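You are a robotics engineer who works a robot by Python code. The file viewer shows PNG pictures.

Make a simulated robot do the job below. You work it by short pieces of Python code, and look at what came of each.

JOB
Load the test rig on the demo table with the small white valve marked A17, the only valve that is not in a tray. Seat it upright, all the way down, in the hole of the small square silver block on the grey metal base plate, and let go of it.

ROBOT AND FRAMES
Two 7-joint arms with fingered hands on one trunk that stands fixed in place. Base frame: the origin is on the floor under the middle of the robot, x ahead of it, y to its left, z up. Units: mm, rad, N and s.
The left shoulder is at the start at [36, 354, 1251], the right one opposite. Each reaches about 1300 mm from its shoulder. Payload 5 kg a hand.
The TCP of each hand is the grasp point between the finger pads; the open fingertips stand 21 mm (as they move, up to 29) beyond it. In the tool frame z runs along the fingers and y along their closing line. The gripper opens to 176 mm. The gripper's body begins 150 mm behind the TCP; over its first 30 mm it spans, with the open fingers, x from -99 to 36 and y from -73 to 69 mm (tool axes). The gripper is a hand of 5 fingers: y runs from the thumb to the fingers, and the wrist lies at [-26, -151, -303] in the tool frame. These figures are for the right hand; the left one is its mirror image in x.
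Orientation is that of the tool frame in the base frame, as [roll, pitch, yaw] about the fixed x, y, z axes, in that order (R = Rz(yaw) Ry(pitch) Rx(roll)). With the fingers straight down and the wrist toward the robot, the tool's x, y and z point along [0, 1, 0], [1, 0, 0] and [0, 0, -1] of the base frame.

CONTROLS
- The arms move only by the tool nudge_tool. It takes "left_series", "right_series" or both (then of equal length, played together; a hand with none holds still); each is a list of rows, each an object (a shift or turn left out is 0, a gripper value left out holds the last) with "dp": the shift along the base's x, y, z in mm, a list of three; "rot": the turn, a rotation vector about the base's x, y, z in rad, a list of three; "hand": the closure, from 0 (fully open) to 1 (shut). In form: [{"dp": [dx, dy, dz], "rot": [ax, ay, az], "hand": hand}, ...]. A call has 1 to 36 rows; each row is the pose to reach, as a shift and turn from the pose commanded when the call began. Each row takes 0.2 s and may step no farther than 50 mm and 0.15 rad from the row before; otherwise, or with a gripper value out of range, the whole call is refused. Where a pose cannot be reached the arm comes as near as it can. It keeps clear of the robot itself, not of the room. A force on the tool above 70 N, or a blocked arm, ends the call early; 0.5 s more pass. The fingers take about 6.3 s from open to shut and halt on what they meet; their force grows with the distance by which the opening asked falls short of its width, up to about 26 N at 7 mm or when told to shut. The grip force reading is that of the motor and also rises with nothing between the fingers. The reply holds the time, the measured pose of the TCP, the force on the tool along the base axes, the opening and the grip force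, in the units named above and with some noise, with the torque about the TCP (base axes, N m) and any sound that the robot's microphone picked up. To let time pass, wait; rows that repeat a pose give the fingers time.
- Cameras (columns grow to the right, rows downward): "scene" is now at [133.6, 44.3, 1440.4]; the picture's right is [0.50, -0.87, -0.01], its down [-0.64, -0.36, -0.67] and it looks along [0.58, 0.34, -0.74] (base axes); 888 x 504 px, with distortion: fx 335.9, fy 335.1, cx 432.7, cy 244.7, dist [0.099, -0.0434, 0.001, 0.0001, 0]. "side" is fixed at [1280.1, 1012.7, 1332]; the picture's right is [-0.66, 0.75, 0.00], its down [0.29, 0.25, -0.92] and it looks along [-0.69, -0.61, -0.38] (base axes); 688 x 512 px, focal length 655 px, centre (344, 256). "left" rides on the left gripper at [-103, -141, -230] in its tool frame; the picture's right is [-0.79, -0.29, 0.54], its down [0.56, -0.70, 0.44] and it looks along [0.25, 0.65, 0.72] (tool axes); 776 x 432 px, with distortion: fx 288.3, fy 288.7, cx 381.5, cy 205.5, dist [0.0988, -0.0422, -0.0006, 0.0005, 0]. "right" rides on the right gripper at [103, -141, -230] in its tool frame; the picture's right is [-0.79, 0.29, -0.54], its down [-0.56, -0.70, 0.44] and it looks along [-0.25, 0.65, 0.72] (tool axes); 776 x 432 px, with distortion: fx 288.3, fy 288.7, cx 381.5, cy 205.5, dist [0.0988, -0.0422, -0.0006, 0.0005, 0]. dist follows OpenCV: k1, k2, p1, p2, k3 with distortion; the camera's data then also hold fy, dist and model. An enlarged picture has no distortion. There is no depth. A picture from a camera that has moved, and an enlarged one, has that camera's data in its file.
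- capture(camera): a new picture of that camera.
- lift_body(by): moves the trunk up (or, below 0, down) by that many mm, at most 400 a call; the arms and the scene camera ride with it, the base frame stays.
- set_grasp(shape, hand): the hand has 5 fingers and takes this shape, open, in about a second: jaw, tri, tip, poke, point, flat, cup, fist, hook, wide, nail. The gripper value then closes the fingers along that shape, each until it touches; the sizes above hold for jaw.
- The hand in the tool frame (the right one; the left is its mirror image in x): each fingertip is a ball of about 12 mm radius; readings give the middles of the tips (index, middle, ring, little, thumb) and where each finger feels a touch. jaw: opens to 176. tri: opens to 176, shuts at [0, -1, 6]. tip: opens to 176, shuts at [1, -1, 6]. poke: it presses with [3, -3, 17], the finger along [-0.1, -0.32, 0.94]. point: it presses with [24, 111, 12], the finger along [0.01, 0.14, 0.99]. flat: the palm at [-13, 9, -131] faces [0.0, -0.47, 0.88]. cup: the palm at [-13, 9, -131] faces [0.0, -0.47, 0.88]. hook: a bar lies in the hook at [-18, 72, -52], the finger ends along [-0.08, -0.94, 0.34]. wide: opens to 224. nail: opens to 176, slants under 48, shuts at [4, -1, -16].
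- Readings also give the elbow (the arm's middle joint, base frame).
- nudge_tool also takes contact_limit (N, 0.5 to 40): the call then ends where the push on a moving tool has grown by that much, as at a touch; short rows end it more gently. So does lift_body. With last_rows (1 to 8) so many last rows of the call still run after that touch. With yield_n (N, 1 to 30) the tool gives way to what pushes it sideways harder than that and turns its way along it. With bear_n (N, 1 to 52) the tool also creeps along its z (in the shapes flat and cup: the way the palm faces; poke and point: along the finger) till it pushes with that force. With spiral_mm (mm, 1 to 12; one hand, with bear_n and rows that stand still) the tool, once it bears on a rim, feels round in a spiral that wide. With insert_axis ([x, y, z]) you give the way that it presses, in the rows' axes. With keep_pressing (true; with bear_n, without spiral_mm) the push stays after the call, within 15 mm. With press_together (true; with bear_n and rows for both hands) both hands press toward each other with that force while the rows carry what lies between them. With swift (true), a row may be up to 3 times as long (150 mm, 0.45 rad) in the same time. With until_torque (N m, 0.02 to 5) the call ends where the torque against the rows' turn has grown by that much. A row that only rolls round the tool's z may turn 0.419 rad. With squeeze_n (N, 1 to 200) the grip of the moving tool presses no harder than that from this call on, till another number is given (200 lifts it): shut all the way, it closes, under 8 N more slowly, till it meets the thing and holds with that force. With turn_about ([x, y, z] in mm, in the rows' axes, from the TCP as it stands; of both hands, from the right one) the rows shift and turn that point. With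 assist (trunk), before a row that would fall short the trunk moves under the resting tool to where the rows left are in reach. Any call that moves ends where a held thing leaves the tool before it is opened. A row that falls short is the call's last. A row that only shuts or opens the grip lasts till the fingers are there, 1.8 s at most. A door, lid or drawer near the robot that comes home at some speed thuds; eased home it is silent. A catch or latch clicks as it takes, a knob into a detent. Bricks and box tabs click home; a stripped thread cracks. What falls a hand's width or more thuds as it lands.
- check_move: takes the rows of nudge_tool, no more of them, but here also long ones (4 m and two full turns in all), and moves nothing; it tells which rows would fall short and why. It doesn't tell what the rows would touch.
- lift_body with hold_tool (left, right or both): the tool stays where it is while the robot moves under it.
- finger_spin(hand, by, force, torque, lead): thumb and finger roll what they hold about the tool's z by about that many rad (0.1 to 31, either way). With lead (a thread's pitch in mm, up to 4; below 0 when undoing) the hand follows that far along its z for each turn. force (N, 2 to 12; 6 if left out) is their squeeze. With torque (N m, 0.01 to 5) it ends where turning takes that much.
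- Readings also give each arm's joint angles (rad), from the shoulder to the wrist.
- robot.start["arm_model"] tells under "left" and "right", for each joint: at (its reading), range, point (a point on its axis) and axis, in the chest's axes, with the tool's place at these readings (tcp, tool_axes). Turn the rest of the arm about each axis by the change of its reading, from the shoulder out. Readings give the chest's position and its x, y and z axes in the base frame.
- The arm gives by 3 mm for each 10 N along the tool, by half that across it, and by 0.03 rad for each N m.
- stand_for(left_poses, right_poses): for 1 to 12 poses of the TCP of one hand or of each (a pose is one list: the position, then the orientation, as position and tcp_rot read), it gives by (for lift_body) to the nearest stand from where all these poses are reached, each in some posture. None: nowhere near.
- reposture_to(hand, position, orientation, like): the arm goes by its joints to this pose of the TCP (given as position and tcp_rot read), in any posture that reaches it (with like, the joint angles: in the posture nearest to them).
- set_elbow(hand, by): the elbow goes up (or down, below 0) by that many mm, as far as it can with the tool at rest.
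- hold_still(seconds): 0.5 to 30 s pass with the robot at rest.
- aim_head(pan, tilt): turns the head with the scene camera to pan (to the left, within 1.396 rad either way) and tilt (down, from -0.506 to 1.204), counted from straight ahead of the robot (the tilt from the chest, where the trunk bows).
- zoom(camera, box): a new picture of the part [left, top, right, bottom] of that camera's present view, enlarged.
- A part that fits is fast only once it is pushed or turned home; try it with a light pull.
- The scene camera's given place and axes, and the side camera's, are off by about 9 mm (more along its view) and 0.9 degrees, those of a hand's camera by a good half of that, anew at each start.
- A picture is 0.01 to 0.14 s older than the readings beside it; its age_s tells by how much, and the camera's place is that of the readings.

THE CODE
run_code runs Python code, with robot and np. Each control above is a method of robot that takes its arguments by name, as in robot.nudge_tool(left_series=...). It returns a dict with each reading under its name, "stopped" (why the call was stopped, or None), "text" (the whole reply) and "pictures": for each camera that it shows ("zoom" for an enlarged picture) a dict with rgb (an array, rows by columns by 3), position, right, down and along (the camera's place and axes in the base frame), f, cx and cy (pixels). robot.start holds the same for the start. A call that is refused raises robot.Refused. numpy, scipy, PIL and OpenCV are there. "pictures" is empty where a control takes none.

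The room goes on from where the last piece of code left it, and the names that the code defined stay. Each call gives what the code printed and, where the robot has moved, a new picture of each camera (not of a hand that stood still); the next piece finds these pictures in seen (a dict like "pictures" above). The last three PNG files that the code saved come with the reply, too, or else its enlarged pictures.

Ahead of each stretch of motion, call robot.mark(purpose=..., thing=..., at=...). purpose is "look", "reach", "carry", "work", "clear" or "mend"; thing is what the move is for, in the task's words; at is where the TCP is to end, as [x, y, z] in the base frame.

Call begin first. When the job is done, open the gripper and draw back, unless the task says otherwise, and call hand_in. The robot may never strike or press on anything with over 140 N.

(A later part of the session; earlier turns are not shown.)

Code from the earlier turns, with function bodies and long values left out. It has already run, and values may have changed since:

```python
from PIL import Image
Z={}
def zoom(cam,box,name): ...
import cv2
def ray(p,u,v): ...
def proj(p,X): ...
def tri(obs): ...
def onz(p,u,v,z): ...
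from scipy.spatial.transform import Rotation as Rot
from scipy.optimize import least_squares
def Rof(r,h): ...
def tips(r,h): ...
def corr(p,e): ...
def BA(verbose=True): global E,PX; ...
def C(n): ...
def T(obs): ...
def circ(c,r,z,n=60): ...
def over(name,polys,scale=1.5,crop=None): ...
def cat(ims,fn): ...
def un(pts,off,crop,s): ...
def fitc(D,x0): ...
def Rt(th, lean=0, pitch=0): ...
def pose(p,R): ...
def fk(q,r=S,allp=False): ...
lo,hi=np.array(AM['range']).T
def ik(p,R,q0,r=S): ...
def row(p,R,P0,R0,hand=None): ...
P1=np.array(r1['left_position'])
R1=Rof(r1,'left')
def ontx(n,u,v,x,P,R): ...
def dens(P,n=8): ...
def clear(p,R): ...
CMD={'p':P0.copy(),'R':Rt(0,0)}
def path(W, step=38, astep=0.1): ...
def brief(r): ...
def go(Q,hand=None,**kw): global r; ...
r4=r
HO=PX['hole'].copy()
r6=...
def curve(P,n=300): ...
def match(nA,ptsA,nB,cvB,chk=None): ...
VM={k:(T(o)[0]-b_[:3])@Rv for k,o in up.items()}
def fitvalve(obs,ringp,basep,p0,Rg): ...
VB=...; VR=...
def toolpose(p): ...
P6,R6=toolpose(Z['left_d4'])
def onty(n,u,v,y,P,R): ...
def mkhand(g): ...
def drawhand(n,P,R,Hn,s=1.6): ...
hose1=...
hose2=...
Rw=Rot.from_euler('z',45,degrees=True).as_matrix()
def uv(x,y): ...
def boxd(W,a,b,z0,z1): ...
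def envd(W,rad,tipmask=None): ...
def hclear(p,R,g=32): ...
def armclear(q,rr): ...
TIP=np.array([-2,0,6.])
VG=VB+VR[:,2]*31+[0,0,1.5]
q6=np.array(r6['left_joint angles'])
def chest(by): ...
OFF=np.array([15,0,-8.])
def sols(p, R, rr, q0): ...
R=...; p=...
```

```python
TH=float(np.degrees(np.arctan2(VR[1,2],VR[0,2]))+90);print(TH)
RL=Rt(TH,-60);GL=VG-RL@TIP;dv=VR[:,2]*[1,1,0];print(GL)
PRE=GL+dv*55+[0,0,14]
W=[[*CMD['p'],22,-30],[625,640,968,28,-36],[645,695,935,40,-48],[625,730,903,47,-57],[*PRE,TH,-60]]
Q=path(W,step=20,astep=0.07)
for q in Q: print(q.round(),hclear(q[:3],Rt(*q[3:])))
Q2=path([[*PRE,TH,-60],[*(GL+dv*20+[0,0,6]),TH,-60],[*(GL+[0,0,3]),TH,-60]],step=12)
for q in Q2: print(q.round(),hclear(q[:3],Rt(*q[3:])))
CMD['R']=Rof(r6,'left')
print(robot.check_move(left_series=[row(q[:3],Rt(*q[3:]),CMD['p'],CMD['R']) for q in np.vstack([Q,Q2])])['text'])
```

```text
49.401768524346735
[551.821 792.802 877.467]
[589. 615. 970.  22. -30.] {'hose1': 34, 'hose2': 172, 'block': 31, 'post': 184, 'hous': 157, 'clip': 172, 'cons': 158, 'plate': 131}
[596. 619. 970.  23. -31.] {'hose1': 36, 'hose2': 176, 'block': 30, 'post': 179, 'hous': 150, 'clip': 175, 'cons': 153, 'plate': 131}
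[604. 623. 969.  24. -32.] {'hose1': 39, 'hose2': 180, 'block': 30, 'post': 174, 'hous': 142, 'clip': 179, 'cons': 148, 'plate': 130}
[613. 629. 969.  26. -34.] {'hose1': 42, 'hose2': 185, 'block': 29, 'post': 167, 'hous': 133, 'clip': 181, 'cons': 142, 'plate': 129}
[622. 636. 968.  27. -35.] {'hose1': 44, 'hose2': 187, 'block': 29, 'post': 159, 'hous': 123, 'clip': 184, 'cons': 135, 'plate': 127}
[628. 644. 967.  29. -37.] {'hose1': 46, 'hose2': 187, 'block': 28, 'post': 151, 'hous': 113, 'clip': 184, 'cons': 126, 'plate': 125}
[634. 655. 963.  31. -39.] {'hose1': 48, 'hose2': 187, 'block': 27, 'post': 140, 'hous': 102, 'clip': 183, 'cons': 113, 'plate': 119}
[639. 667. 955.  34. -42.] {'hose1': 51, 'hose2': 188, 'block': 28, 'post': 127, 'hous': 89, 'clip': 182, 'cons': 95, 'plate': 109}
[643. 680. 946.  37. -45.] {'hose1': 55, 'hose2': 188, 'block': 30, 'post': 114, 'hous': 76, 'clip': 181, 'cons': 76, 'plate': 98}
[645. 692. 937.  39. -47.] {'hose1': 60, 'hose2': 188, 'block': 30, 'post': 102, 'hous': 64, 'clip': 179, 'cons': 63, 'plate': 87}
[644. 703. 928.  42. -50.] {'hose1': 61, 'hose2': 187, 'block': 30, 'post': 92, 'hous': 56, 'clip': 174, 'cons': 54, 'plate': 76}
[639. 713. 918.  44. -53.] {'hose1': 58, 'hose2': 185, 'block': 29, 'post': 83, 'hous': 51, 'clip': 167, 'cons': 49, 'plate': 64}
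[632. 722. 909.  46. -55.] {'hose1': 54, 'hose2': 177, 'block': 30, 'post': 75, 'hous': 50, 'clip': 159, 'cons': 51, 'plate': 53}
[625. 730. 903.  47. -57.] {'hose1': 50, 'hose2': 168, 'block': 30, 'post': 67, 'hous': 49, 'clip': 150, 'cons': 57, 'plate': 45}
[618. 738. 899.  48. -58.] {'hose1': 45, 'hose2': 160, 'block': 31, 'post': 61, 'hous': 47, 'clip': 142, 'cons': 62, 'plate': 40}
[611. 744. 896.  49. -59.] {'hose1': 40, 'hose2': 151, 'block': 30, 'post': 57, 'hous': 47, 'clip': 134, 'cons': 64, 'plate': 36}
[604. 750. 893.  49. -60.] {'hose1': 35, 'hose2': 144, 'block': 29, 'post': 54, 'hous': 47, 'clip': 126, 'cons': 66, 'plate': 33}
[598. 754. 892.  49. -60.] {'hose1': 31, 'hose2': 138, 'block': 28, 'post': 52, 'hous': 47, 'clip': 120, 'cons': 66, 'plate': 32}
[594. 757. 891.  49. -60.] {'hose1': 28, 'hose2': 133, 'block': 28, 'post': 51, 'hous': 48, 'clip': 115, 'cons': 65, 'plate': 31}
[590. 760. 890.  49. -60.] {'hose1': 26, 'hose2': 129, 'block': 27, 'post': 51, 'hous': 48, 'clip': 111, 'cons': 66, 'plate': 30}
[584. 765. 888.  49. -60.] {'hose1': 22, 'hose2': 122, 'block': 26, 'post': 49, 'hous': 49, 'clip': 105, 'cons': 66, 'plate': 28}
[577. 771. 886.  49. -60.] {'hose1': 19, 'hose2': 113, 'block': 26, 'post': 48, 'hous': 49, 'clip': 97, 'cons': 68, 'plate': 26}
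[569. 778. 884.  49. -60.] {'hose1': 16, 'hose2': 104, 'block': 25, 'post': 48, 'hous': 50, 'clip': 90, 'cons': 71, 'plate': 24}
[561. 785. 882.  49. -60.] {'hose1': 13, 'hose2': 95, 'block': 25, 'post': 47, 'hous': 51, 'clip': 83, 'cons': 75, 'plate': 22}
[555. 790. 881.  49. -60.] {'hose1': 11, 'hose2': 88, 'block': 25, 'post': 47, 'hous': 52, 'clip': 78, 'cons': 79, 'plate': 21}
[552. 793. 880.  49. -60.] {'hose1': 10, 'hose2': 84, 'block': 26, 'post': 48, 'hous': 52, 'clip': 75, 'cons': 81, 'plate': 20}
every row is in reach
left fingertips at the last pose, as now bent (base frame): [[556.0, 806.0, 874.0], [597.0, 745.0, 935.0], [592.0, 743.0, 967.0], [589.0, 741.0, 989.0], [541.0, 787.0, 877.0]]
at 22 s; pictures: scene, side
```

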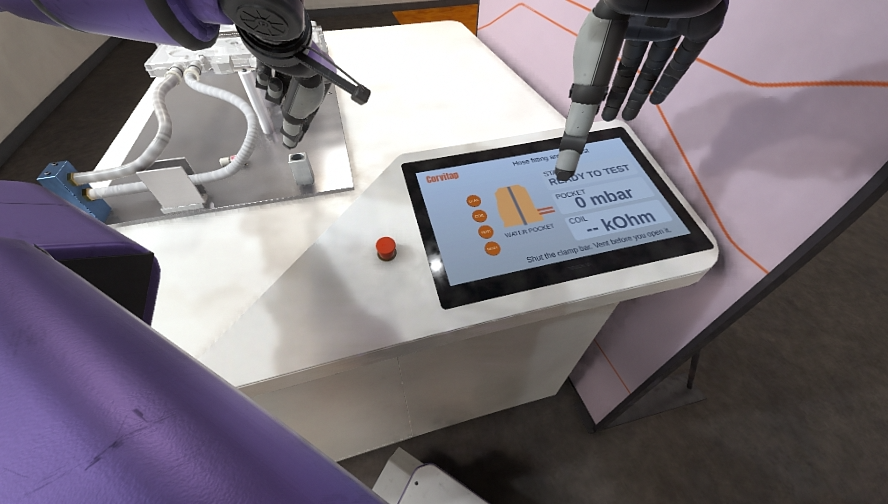

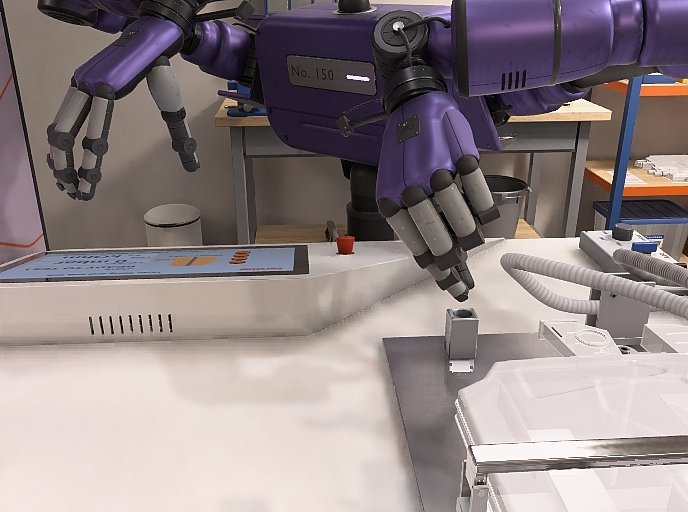

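```python
robot.mark(purpose='mend',thing='small white valve A17',at=[float(a) for a in GL])
r=go(Q,hand=0.77);r7=r
zoom('left',[320,190,470,350],'left_e1');zoom('scene',[170,40,380,210],'scene_e1');zoom('side',[320,170,620,400],'side_e1');
```

```text
{'stopped': None, 'clock': 26.2, 'left_position': [594.4, 754.9, 891.1], 'left_tcp_rot': [3.139, -1.042, 2.435], 'left_force': [-0.4, 0.0, 0.3], 'left_ft_torque': [0.01, -0.02, -0.01], 'left_opening': 44.7, 'left_finger_force': 0.1, 'left_shape': 'tip', 'left_fingertips': [[-11.6, 33.1, 7.9], [22.9, -5.5, -82.0], [44.2, -11.6, -97.4], [65.0, -13.9, -108.1], [1.2, -34.2, 6.3]], 'left_joint angles': [-0.777, 2.332, 0.51, 1.871, 1.206, -1.906, 1.319], 'left_elbow': [356.0, 703.5, 1332.0], "left joints allow a turn about the tool's z of": [2.618, -0.524], 'chest position': [51.6, -0.2, 1141.1]}
pos err [ 0.829 -2.12  -0.367] rot err [-0.002 -0.005 -0.   ]
left_e1 (436, 776, 3) {'position': array([691.6, 485.5, 919.7]), 'right': array([-0.236, -0.172, -0.956]), 'down': array([-0.962, -0.101,  0.256]), 'along': array([-0.14 ,  0.98 , -0.141]), 'f': 801.3, 'cx': 351.3, 'cy': 42.9, 'age_s': 0.032}
scene_e1 (505, 888, 3) {'position': array([ 160.1,   44.1, 1328.3]), 'right': array([ 0.497, -0.868, -0.007]), 'down': array([-0.643, -0.363, -0.674]), 'along': array([ 0.583,  0.34 , -0.738]), 'f': 1022.7, 'cx': 905.5, 'cy': 606.9, 'age_s': 0.028}
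side_e1 (512, 688, 3) {'position': array([1280.1, 1012.7, 1332. ]), 'right': array([-0.663,  0.748,  0.   ]), 'down': array([ 0.287,  0.254, -0.924]), 'along': array([-0.691, -0.613, -0.383]), 'f': 1457.7, 'cx': 63.5, 'cy': 191.4, 'age_s': 0.034}
at 26 s; pictures: scene, left, side, left_e1.png, scene_e1.png, side_e1.png
```

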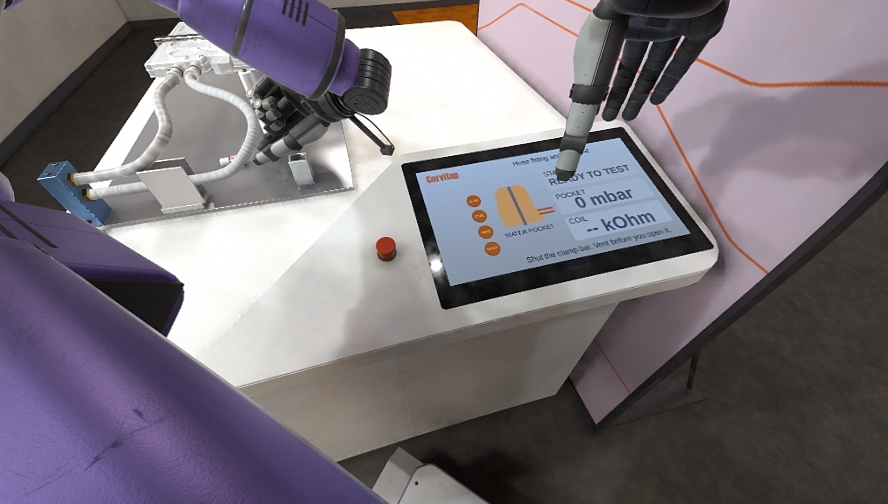

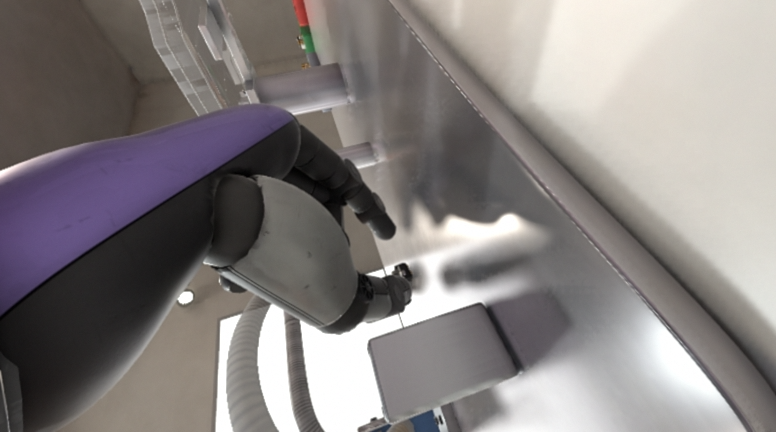

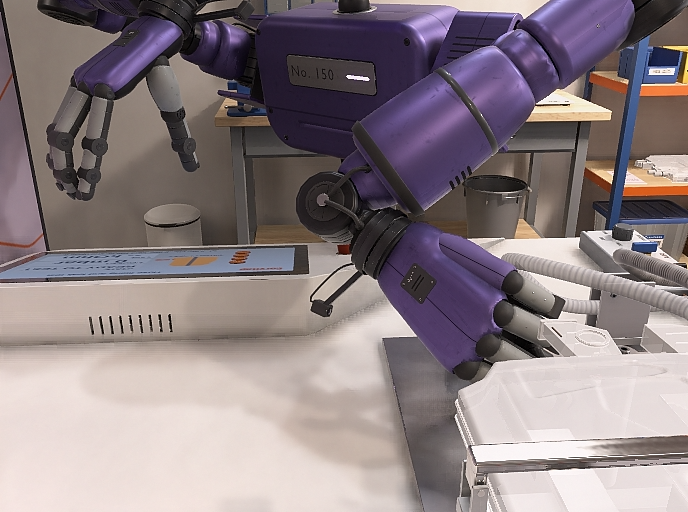

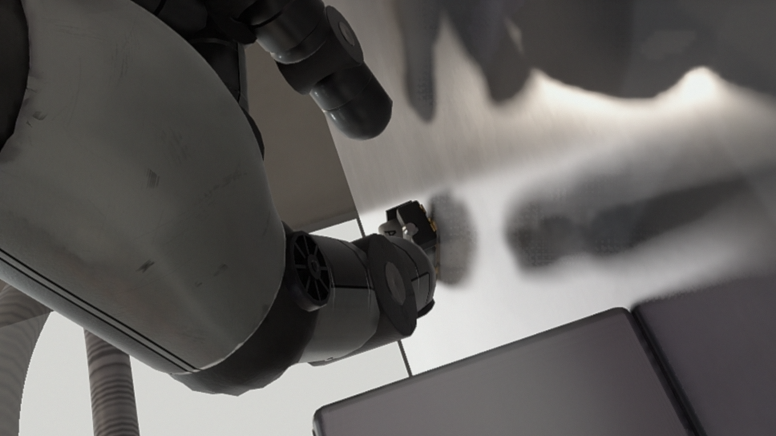

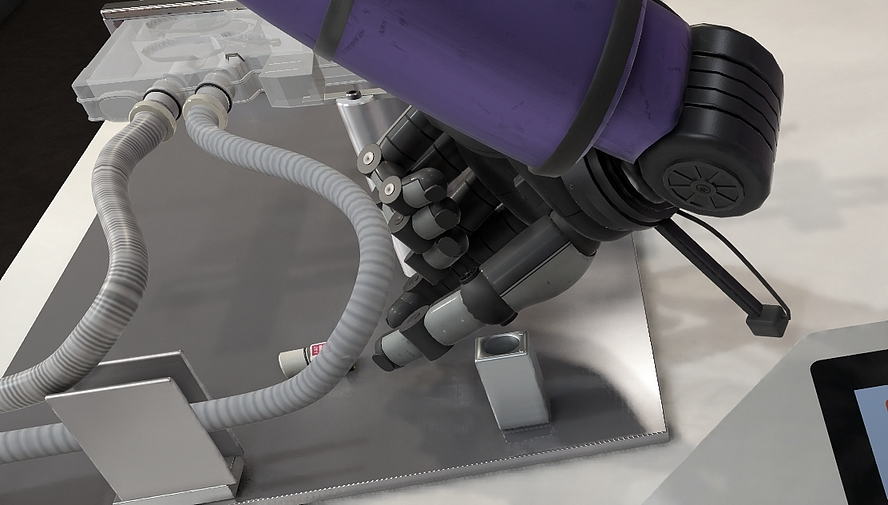

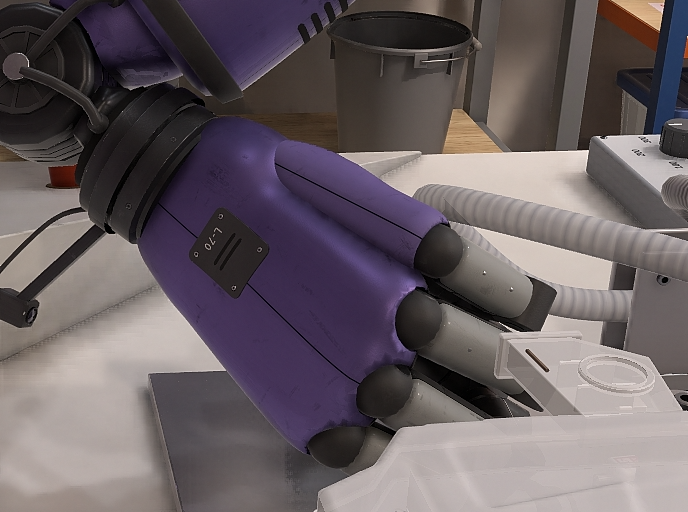

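```python
print(r7['text'])
zoom('left',[280,115,420,255],'left_e2');zoom('scene',[240,75,330,170],'scene_e2');zoom('side',[440,270,580,400],'side_e2');
```

```text
clock: 26.2
left_position: [594.4, 754.9, 891.1]
left_tcp_rot: [3.139, -1.042, 2.435]
left_force: [-0.4, 0.0, 0.3]
left_ft_torque: [0.01, -0.02, -0.01]
left_opening: 44.7
left_finger_force: 0.1
left_shape: tip
left_fingertips: [[-11.6, 33.1, 7.9], [22.9, -5.5, -82.0], [44.2, -11.6, -97.4], [65.0, -13.9, -108.1], [1.2, -34.2, 6.3]]
left_joint angles: [-0.777, 2.332, 0.51, 1.871, 1.206, -1.906, 1.319]
left_elbow: [356.0, 703.5, 1332.0]
right_position: [721.7, 86.9, 1048.1]
right_tcp_rot: [-3.141, 0.002, 1.571]
right_force: [-0.6, -0.3, 0.4]
right_ft_torque: [0.04, -0.02, -0.03]
right_opening: 175.3
right_finger_force: 0.0
right_shape: jaw
right_fingertips: [[11.9, 99.6, 6.9], [-18.8, 100.3, 7.0], [-48.0, 101.3, -0.1], [-75.2, 97.9, -32.3], [0.0, -100.8, 3.6]]
right_joint angles: [2.084, 0.164, -1.527, 1.717, -1.847, 1.607, -1.6]
right_elbow: [517.7, -399.7, 1326.8]
left joints allow a turn about the tool's z of: [2.618, -0.524]
trunk travel left (down, up): [-299.0, 502.0]
chest position: [51.6, -0.2, 1141.1]
chest axes: [[0.9888, 0.0, -0.1491], [0.0, 1.0, 0.0], [0.1491, 0.0, 0.9888]]
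head pan, tilt: [0.52, 0.819]
left_e2 (436, 776, 3) {'position': array([691.6, 485.5, 919.7]), 'right': array([-0.236, -0.172, -0.956]), 'down': array([-0.962, -0.101,  0.256]), 'along': array([-0.14 ,  0.98 , -0.141]), 'f': 906.3, 'cx': 485.3, 'cy': 281.1, 'age_s': 0.032}
scene_e2 (505, 888, 3) {'position': array([ 160.1,   44.1, 1328.3]), 'right': array([ 0.497, -0.868, -0.007]), 'down': array([-0.643, -0.363, -0.674]), 'along': array([ 0.583,  0.34 , -0.738]), 'f': 1824.9, 'cx': 1224.0, 'cy': 900.4, 'age_s': 0.028}
side_e2 (512, 688, 3) {'position': array([1280.1, 1012.7, 1332. ]), 'right': array([-0.663,  0.748,  0.   ]), 'down': array([ 0.287,  0.254, -0.924]), 'along': array([-0.691, -0.613, -0.383]), 'f': 2578.9, 'cx': -309.8, 'cy': -55.1, 'age_s': 0.034}
at 26 s; pictures: left_e2.png, scene_e2.png, side_e2.png
```

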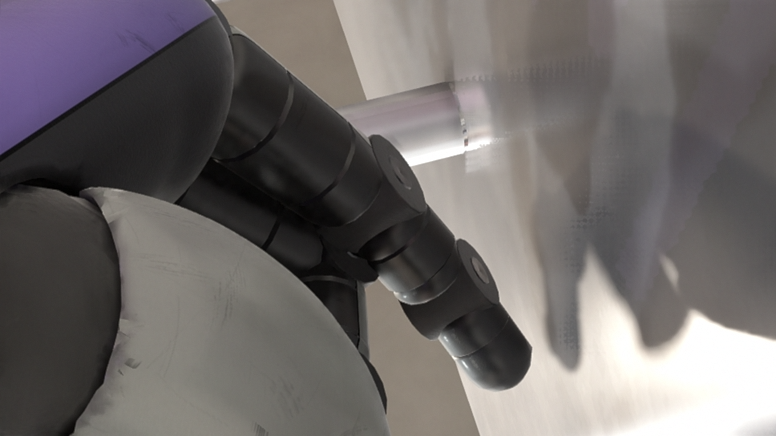

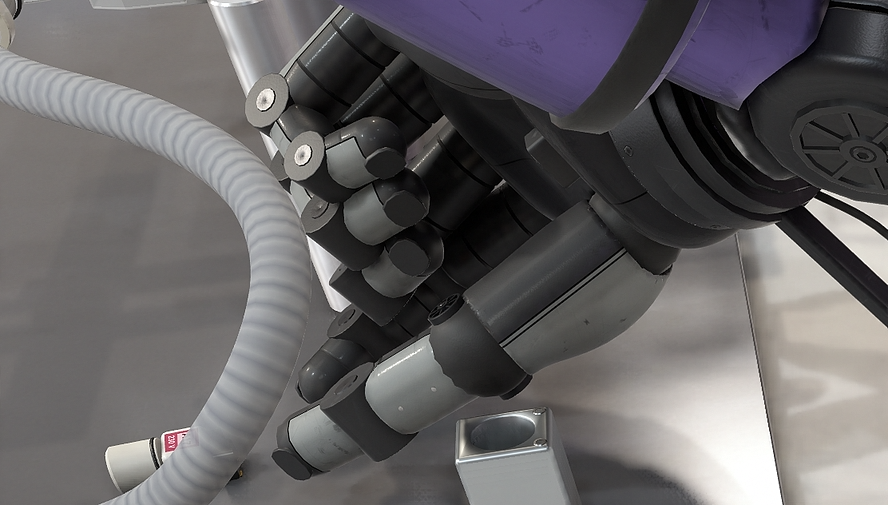

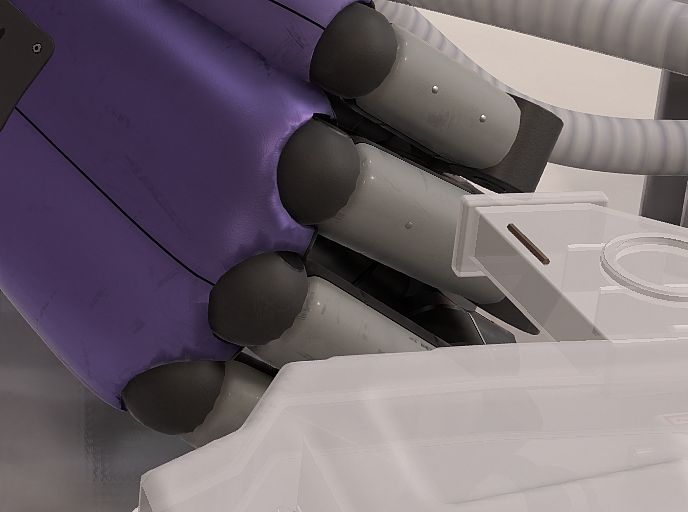

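```python
P7=np.array(r7['left_position']);R7=Rof(r7,'left')
a=T([('scene_e2',266,99),('side_e2',544,104)]);print(a,R7.T@(a[0]-P7))
print('DIP face',ontx('scene_e2',303,155,88,P7,R7))
hz=match('scene_e1',[(215,144),(250,155),(290,167),(330,185),(360,210),(374,245)],'side_e1',[(688,256),(620,240),(560,227),(500,213),(460,206),(430,205)],['left_fingers'])
for X in (a[0],P7+R7@ontx('scene_e2',303,155,88,P7,R7)):
  for dz in (0,6,13):
    Y=X+GL+[0,0,dz]-P7;print(dz,Y.round(),np.linalg.norm(curve(hz)-Y,axis=1).min().round(1))
print('valve pin',proj(C('left_e1'),VB+VR@VM['pin']),proj(C('left_e1'),VB+VR@VM['blade2']),proj(C('left_e1'),tips(r7,'left')[[0,4]]))
print('tips',T([('left_e1',364,109),('scene_e2',322,382)]),T([('left_e1',398,277),('scene_e2',305,444)]),tips(r7,'left')[[0,4]])
zoom('left',[375,245,435,305],'left_e3');print(proj(C('left_e3'),VB+VR@VM['pin']),proj(C('left_e3'),VB+VR@VM['blade2']),proj(C('left_e3'),VB+VR@VM['blade1']))
```

```text
(array([ 626.505,  763.097, 1010.223]), np.float64(2.7795588322011846)) [ 93.219  27.276 -76.515]
DIP face [ 88.    -47.532 -94.78 ]
[ 562.3  817.  1026. ] 8.8 [array([370., 224.])]
[ 571.7  809.7 1022. ] 0.1 [array([376., 213.])]
[ 574.1  770.8 1020.8] 0.0 [array([410., 188.])]
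[ 572.5  729.  1017.9] 0.1 [array([451., 166.])]
[ 564.7  693.3 1011.9] 0.0 [array([493., 152.])]
[ 548.7  667.2 1000.8] 0.0 [array([533., 155.])]
0 [584. 801. 997.] 27.3
6 [ 584.  801. 1003.] 22.0
13 [ 584.  801. 1010.] 16.3
0 [ 549.  732. 1001.] 28.8
6 [ 549.  732. 1007.] 25.8
13 [ 549.  732. 1014.] 23.8
valve pin [414.089 230.006] [437.976 228.536] [[366.32  104.636]
 [394.808 279.539]]
tips (array([613.771, 782.081, 878.663]), np.float64(0.5174868958979266)) (array([567.104, 735.   , 887.507]), np.float64(0.11126189853076443)) [[615.223 780.672 877.142]
 [567.551 732.875 888.913]]
left_e3 (436, 776, 3) {'position': array([691.6, 485.5, 919.7]), 'right': array([-0.236, -0.172, -0.956]), 'down': array([-0.962, -0.101,  0.256]), 'along': array([-0.14 ,  0.98 , -0.141]), 'f': 2128.5, 'cx': 215.2, 'cy': -290.1, 'age_s': 0.032}
[381.986 206.912] [445.438 203.008] [416.805 152.212]
at 26 s; pictures: left_e3.png
```

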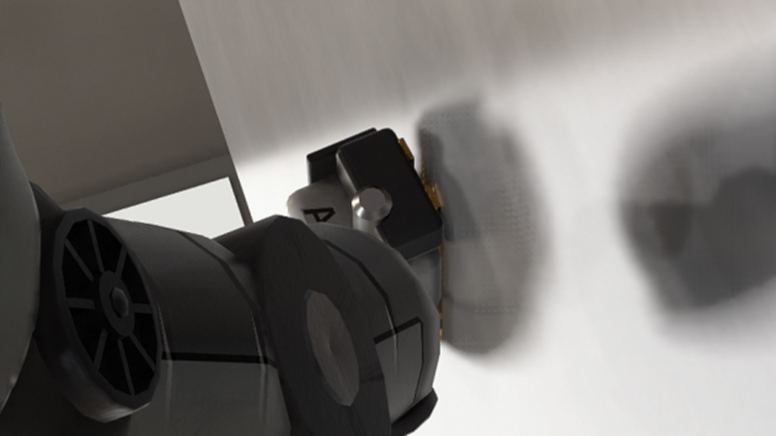

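```python
M1=GL+dv*28+[0,0,11.5]
r=go(path([[*PRE,TH,-60],[*M1,TH,-60]],step=8),hand=0.82);r8=r
zoom('left',[340,195,450,325],'left_f1');zoom('scene',[205,75,320,180],'scene_f1');
```

```text
{'stopped': None, 'clock': 27.7, 'left_position': [573.9, 774.1, 889.2], 'left_tcp_rot': [3.136, -1.043, 2.439], 'left_force': [-0.8, -0.5, -0.2], 'left_ft_torque': [0.04, 0.03, 0.04], 'left_opening': 44.1, 'left_finger_force': 13.6, 'left_shape': 'tip', 'left_fingertips': [[-9.7, 26.7, 4.3], [22.4, -8.1, -88.3], [44.5, -12.5, -101.2], [62.8, -14.0, -111.8], [-0.7, -18.6, 3.2]], 'left_joint angles': [-0.716, 2.321, 0.421, 1.911, 1.208, -1.864, 1.335], 'left_elbow': [339.8, 707.3, 1346.6], "left joints allow a turn about the tool's z of": [2.793, -0.524], 'chest position': [51.8, -0.0, 1140.8]}
pos err [ 0.825 -0.486  0.233] rot err [-0.001 -0.005  0.001]
left_f1 (436, 776, 3) {'position': array([672.9, 503.3, 916.3]), 'right': array([-0.239, -0.172, -0.956]), 'down': array([-0.961, -0.102,  0.258]), 'along': array([-0.142,  0.98 , -0.141]), 'f': 981.2, 'cx': 342.5, 'cy': 35.7, 'age_s': 0.044}
scene_f1 (505, 888, 3) {'position': array([ 160.3,   44.2, 1328. ]), 'right': array([ 0.497, -0.868, -0.007]), 'down': array([-0.643, -0.363, -0.674]), 'along': array([ 0.583,  0.34 , -0.738]), 'f': 1648.0, 'cx': 1252.0, 'cy': 812.3, 'age_s': 0.03}
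at 28 s; pictures: scene, left, side, left_f1.png, scene_f1.png
```

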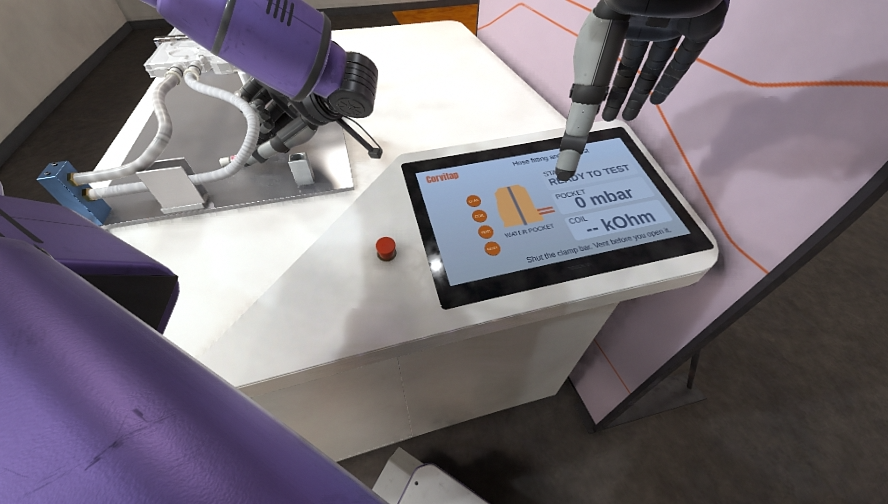

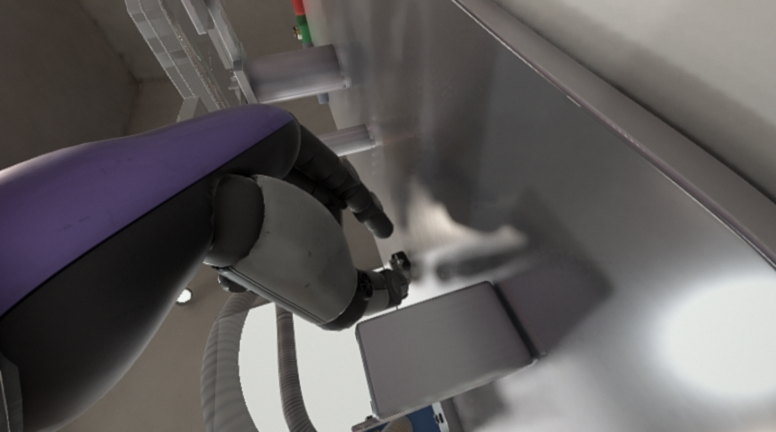

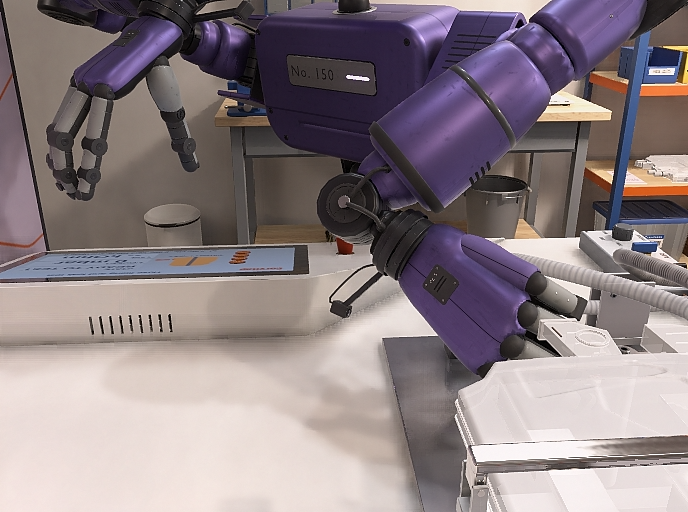

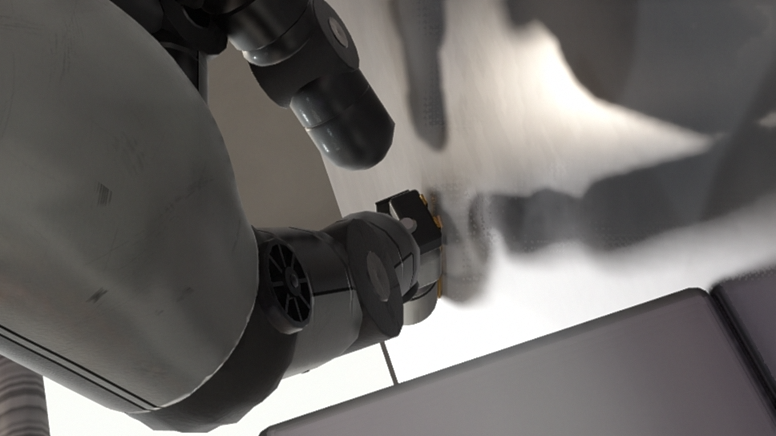

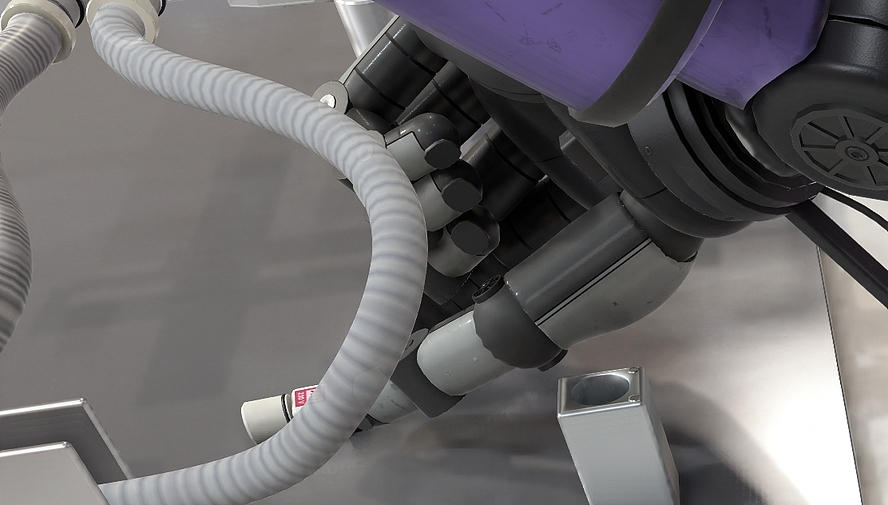

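```python
print(hclear(M1,RL,52),hclear(GL,RL,52))
r=go([[*M1,TH,-60]],hand=0.60);r9=r
zoom('left',[290,130,460,350],'left_f2');
```

```text
{'hose1': 14, 'hose2': 108, 'block': 20, 'post': 41, 'hous': 50, 'clip': 82, 'cons': 69, 'plate': 29} {'hose1': 12, 'hose2': 85, 'block': 19, 'post': 40, 'hous': 53, 'clip': 60, 'cons': 81, 'plate': 17}
{'stopped': None, 'clock': 31.1, 'left_position': [574.0, 774.0, 889.3], 'left_tcp_rot': [3.136, -1.045, 2.439], 'left_force': [-0.1, -0.8, -0.8], 'left_mean force': [0.1, 0.0, -0.15], 'left_ft_torque': [0.03, -0.02, 0.03], 'left_opening': 73.6, 'left_finger_force': 0.2, 'left_shape': 'tip', 'left_fingertips': [[-6.4, 50.5, 7.2], [21.9, -7.1, -83.4], [44.1, -13.0, -95.2], [64.3, -14.2, -107.5], [0.8, -48.9, 5.6]], 'left_joint angles': [-0.717, 2.323, 0.421, 1.911, 1.208, -1.864, 1.335], 'left_elbow': [339.4, 710.3, 1344.5], "left joints allow a turn about the tool's z of": [2.793, -0.524], 'chest position': [51.7, -0.1, 1140.8]}
pos err [ 0.925 -0.586  0.333] rot err [ 0.001 -0.003  0.001]
left_f2 (436, 776, 3) {'position': array([672.9, 503.4, 916.1]), 'right': array([-0.239, -0.172, -0.956]), 'down': array([-0.961, -0.102,  0.259]), 'along': array([-0.142,  0.98 , -0.141]), 'f': 581.3, 'cx': 400.8, 'cy': 150.9, 'age_s': 0.025}
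at 31 s; pictures: scene, left, side, left_f2.png
```

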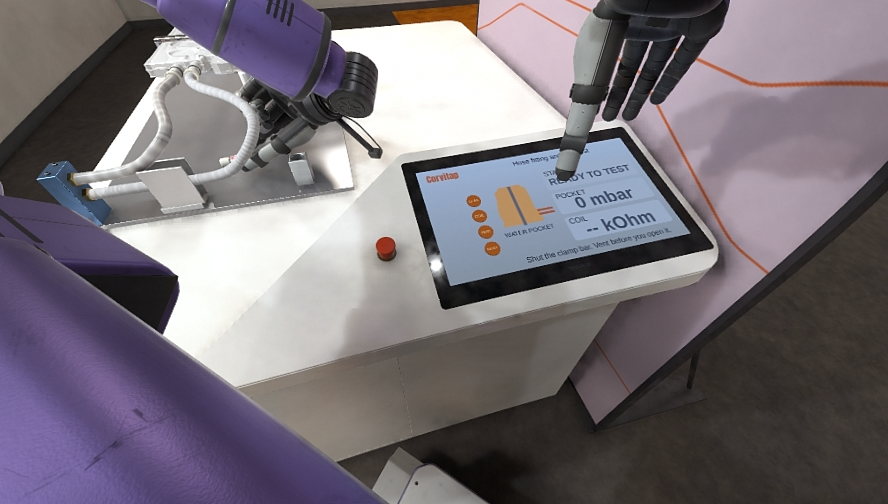

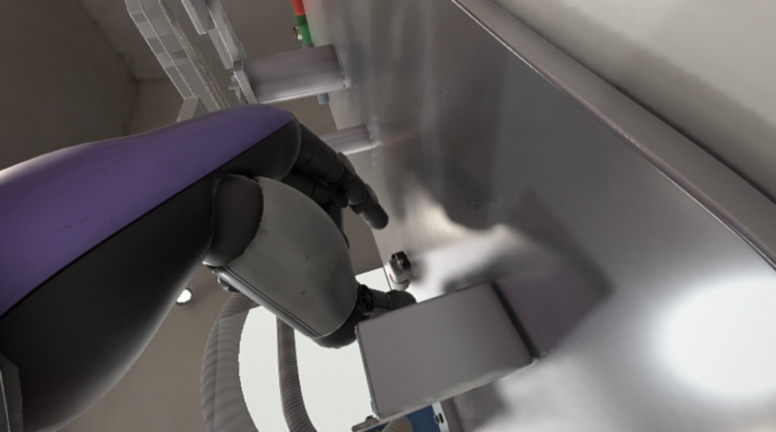

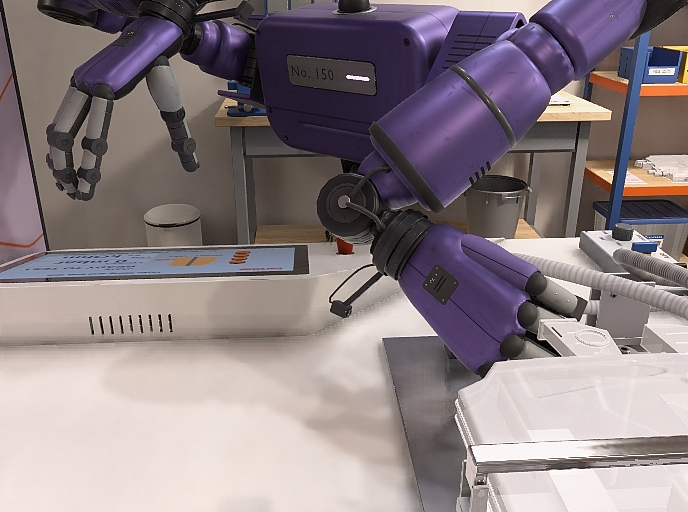

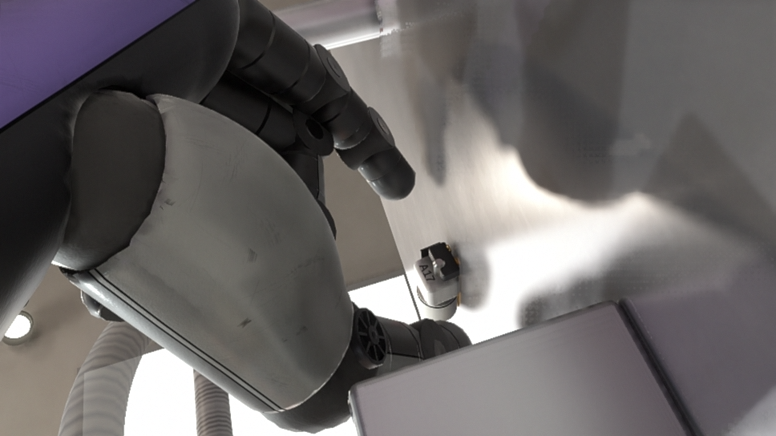

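```python
Ho=np.vstack([dens(x,6) for x in [[(-18,56,-135,18),(-10,86,-63,19),(-5,98,-19,18),(-6,102,6,14)],[(-2,-40,-165,27),(0,-50,-125,29),(0,-68,-87,22),(0,-91,-32,19),(0,-102,5,14)]]])
P9=np.array(r9['left_position']);R9=Rof(r9,'left')
cl_=envd(P9+Ho[:,:3]@R9.T,Ho[:,3]);print(cl_)
if min(v for k,v in cl_.items() if k!='plate')>12 and cl_['plate']>3:
    r=robot.set_grasp(shape='tip',hand='left');brief(r)
```

```text
{'hose1': 30, 'hose2': 122, 'block': 12, 'post': 14, 'hous': 71, 'clip': 67, 'cons': 210, 'plate': 8}
at 31 s; pictures: none, as the robot has not moved
```

```python
r=robot.set_grasp(shape='tip',hand='left');brief(r);r10=r
zoom('left',[290,110,470,400],'left_f3');zoom('scene',[205,75,320,190],'scene_f3');
```

```text
{'stopped': None, 'clock': 32.0, 'left_position': [574.0, 774.0, 889.3], 'left_tcp_rot': [3.136, -1.045, 2.439], 'left_force': [-0.5, -0.6, -0.8], 'left_ft_torque': [-0.01, 0.01, 0.0], 'left_opening': 159.6, 'left_finger_force': 0.1, 'left_shape': 'tip', 'left_fingertips': [[-1.8, 94.7, 7.3], [23.3, -7.2, -82.9], [44.1, -13.0, -95.2], [64.3, -14.2, -107.5], [0.4, -95.2, 5.3]], 'left_joint angles': [-0.717, 2.323, 0.421, 1.911, 1.208, -1.864, 1.335], 'left_elbow': [339.4, 710.3, 1344.5], 'chest position': [51.7, -0.1, 1140.8]}
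left_f3 (436, 776, 3) {'position': array([672.9, 503.4, 916.1]), 'right': array([-0.239, -0.172, -0.956]), 'down': array([-0.961, -0.102,  0.259]), 'along': array([-0.142,  0.98 , -0.141]), 'f': 445.3, 'cx': 390.3, 'cy': 145.6, 'age_s': 0.036}
scene_f3 (505, 888, 3) {'position': array([ 160.3,   44.2, 1328. ]), 'right': array([ 0.497, -0.868, -0.007]), 'down': array([-0.643, -0.363, -0.674]), 'along': array([ 0.583,  0.34 , -0.738]), 'f': 1507.0, 'cx': 1183.0, 'cy': 742.8, 'age_s': 0.012}
at 32 s; pictures: scene, left, side, left_f3.png, scene_f3.png
```

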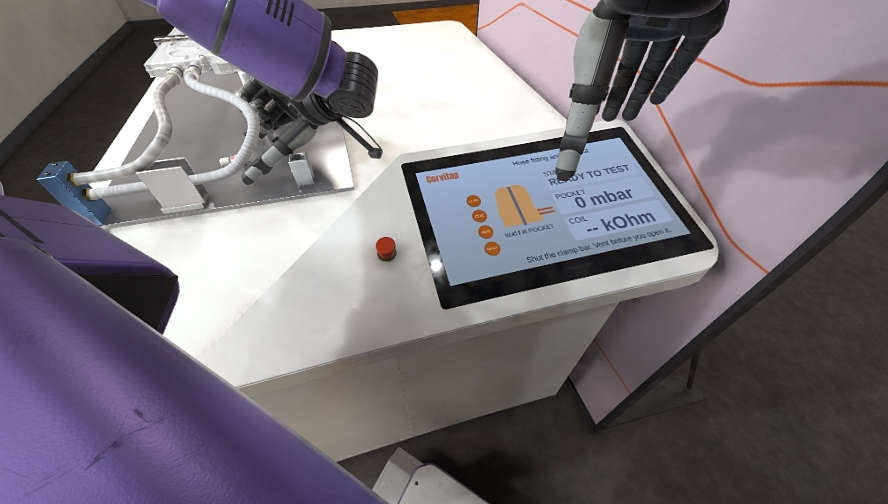

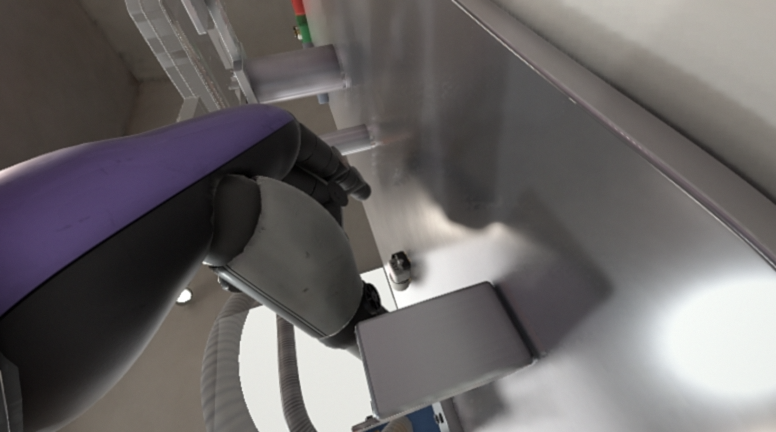

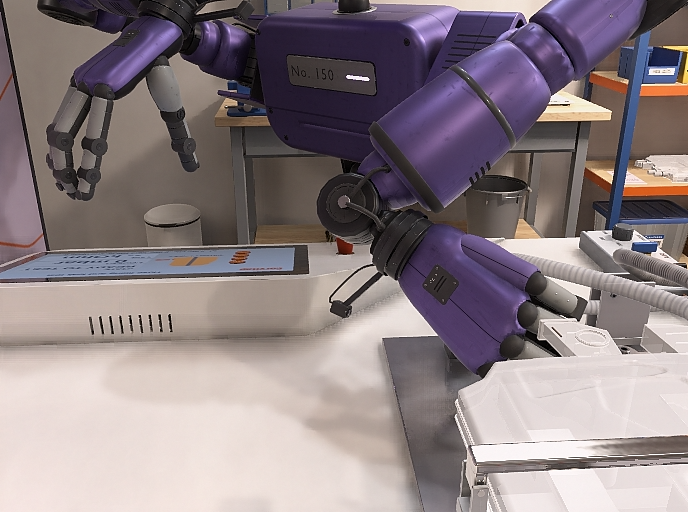

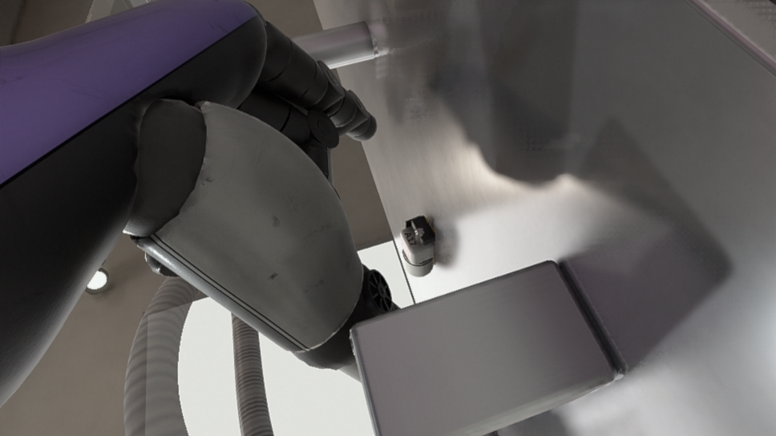

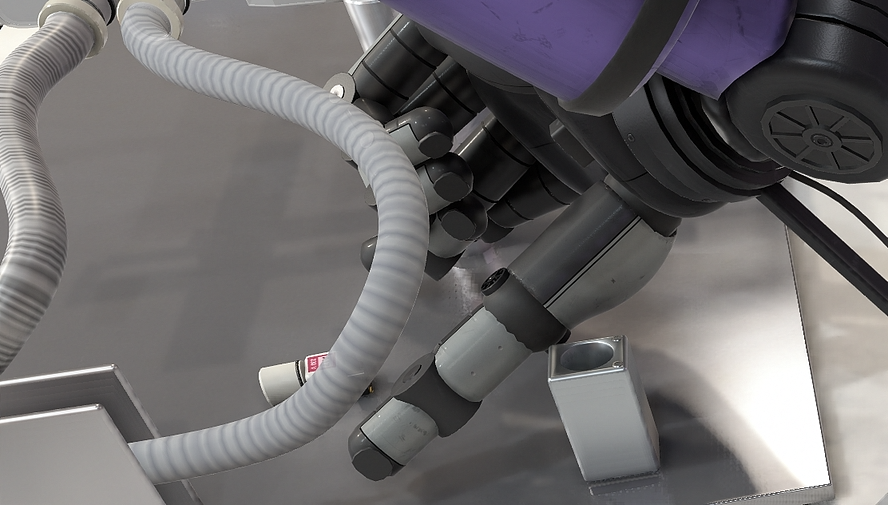

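```python
def fing(x,M,L,a0,a1):
    out=[]
    for s in np.linspace(0,1,9):
        a=np.radians(np.array(a0)*(1-s)+np.array(a1)*s);P=[np.array(M,float)]
        for l,t in zip(L,a):P.append(P[-1]+l*np.array([np.sin(t),np.cos(t)]))
        out.append(dens([(x,*p_,r_) for p_,r_ in zip(P,(18,19,18,14))],5))
    return np.vstack(out)
SW=np.vstack([fing(19,(58,-135),(80,46,27),(-5,-85,-150),(25,10,-5)),fing(52,(55,-138),(80,46,27),(-15,-95,-160),(25,12,0)),fing(82,(48,-143),(72,42,27),(-18,-100,-165),(30,18,10))])
W_=P9+SW[:,:3]@R9.T;print(envd(W_,SW[:,3]))
va=np.linspace(VB,VB+49*VR[:,2],20);print('valve',(np.linalg.norm(W_[:,None]-va[None],axis=2).min(1)-SW[:,3]-12).min())
```

```text
{'hose1': -7, 'hose2': 62, 'block': 83, 'post': 14, 'hous': 38, 'clip': 115, 'cons': 300, 'plate': 27}
valve 22.286280844166328
at 32 s; pictures: none, as the robot has not moved
```

```python
SWm=fing(19,(58,-135),(80,46,27),(-5,-85,-150),(25,10,-5));W_=P9+SWm[:,:3]@R9.T;cl_=envd(W_,SWm[:,3]);print(cl_)
print('index lowest if x=-16:',(P9+R9@np.array([-16,100,7]))[2]-12)
if min(cl_.values())>10:
    r=robot.set_grasp(shape='tri',hand='left');brief(r)
    zoom('left',[290,110,470,400],'left_f4')
```

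```text
{'hose1': 59, 'hose2': 119, 'block': 83, 'post': 14, 'hous': 50, 'clip': 133, 'cons': 304, 'plate': 27}
index lowest if x=-16: 860.228643750401
{'stopped': None, 'clock': 35.4, 'left_position': [574.0, 774.1, 889.2], 'left_tcp_rot': [3.139, -1.041, 2.434], 'left_force': [-0.7, 0.2, 0.3], 'left_ft_torque': [-0.05, -0.03, 0.0], 'left_opening': 162.6, 'left_finger_force': 0.2, 'left_shape': 'tri', 'left_fingertips': [[-14.9, 99.5, 6.0], [22.2, 88.5, 8.0], [43.6, -13.0, -97.6], [64.3, -14.2, -107.5], [-0.6, -101.6, 3.5]], 'left_joint angles': [-0.716, 2.321, 0.421, 1.911, 1.208, -1.864, 1.335], 'left_elbow': [339.4, 710.3, 1344.5], 'chest position': [51.7, -0.1, 1140.8]}
left_f4 (436, 776, 3) {'position': array([672.7, 503.3, 916.3]), 'right': array([-0.239, -0.172, -0.956]), 'down': array([-0.961, -0.101,  0.258]), 'along': array([-0.141,  0.98 , -0.141]), 'f': 445.3, 'cx': 390.3, 'cy': 145.6, 'age_s': 0.04}
at 36 s; pictures: scene, left, side, left_f4.png
```

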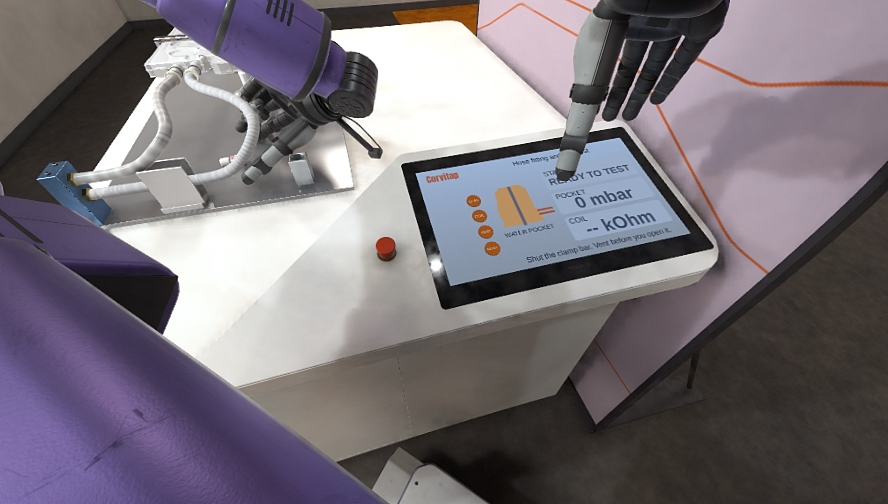

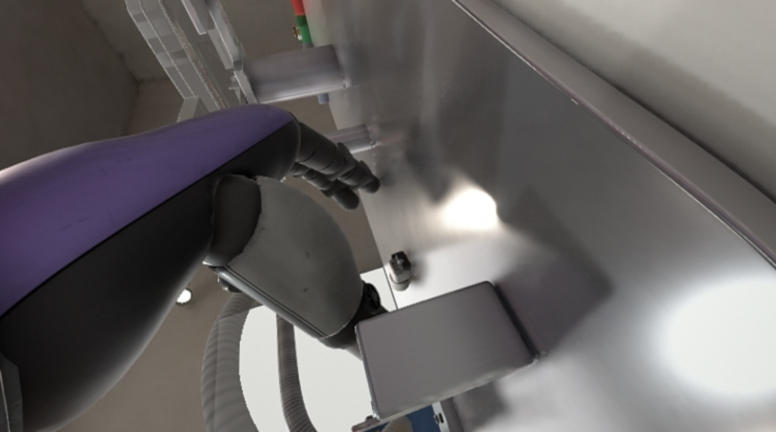

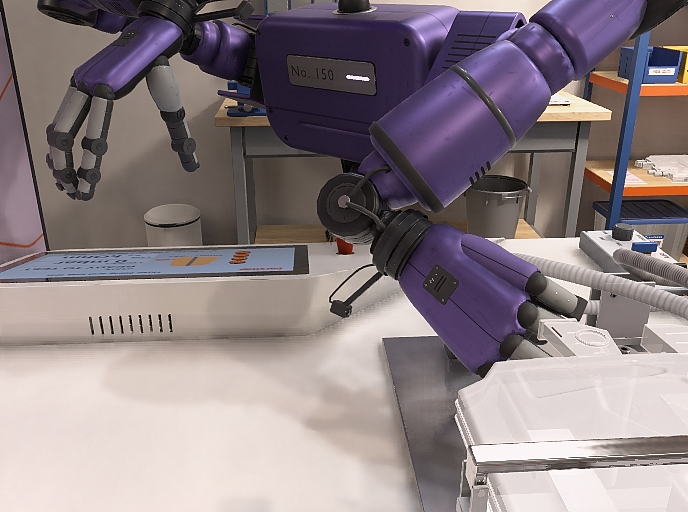

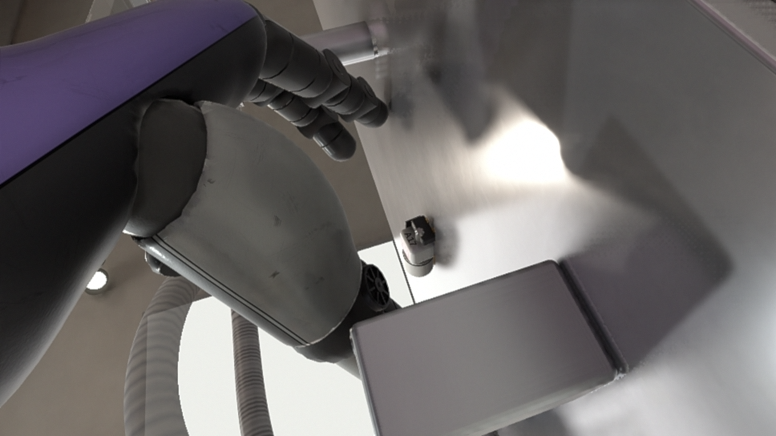

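```python
r=robot.set_grasp(shape='tip',hand='left');brief(r)
M2=GL+dv*12+[0,0,9]
Qn=np.linspace([*M1,TH,-60],[*M2,TH,-60],27)[1:]
if abs(r['left_fingertips'][1][0]-16)<3:
    r=go(Qn,hand=0.80,squeeze_n=8);r11=r
    zoom('left',[290,130,460,350],'left_f5');
```

```text
{'stopped': None, 'clock': 38.5, 'left_position': [574.1, 773.9, 889.4], 'left_tcp_rot': [3.137, -1.044, 2.437], 'left_force': [0.1, -0.5, -0.2], 'left_ft_torque': [0.0, -0.02, -0.02], 'left_opening': 162.6, 'left_finger_force': 0.1, 'left_shape': 'tip', 'left_fingertips': [[0.1, 99.3, 4.9], [15.6, -6.3, -81.5], [43.6, -13.0, -97.6], [64.3, -14.2, -107.5], [0.4, -101.0, 4.3]], 'left_joint angles': [-0.717, 2.323, 0.421, 1.911, 1.208, -1.866, 1.335], 'left_elbow': [338.6, 708.8, 1348.3], 'chest position': [51.7, -0.1, 1140.8]}
{'stopped': None, 'clock': 46.5, 'left_position': [560.9, 784.9, 887.0], 'left_tcp_rot': [3.137, -1.044, 2.437], 'left_force': [0.2, 0.1, -0.3], 'left_ft_torque': [-0.01, -0.01, -0.01], 'left_opening': 41.1, 'left_finger_force': 0.2, 'left_shape': 'tip', 'left_fingertips': [[-9.3, 27.9, 7.1], [23.2, -4.9, -81.7], [44.7, -11.6, -95.8], [64.3, -14.2, -107.5], [-0.4, -30.6, 4.1]], 'left_joint angles': [-0.696, 2.295, 0.396, 1.936, 1.189, -1.862, 1.337], 'left_elbow': [324.7, 717.7, 1344.0], "left joints allow a turn about the tool's z of": [2.793, -0.524], 'chest position': [51.7, -0.1, 1140.8]}
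pos err [-0.03  -0.095  0.533] rot err [-0.    -0.004  0.   ]
left_f5 (436, 776, 3) {'position': array([660.2, 513.5, 914. ]), 'right': array([-0.239, -0.171, -0.956]), 'down': array([-0.961, -0.102,  0.258]), 'along': array([-0.142,  0.98 , -0.14 ]), 'f': 581.3, 'cx': 400.8, 'cy': 150.9, 'age_s': 0.03}
at 47 s; pictures: scene, left, side, left_f5.png
```

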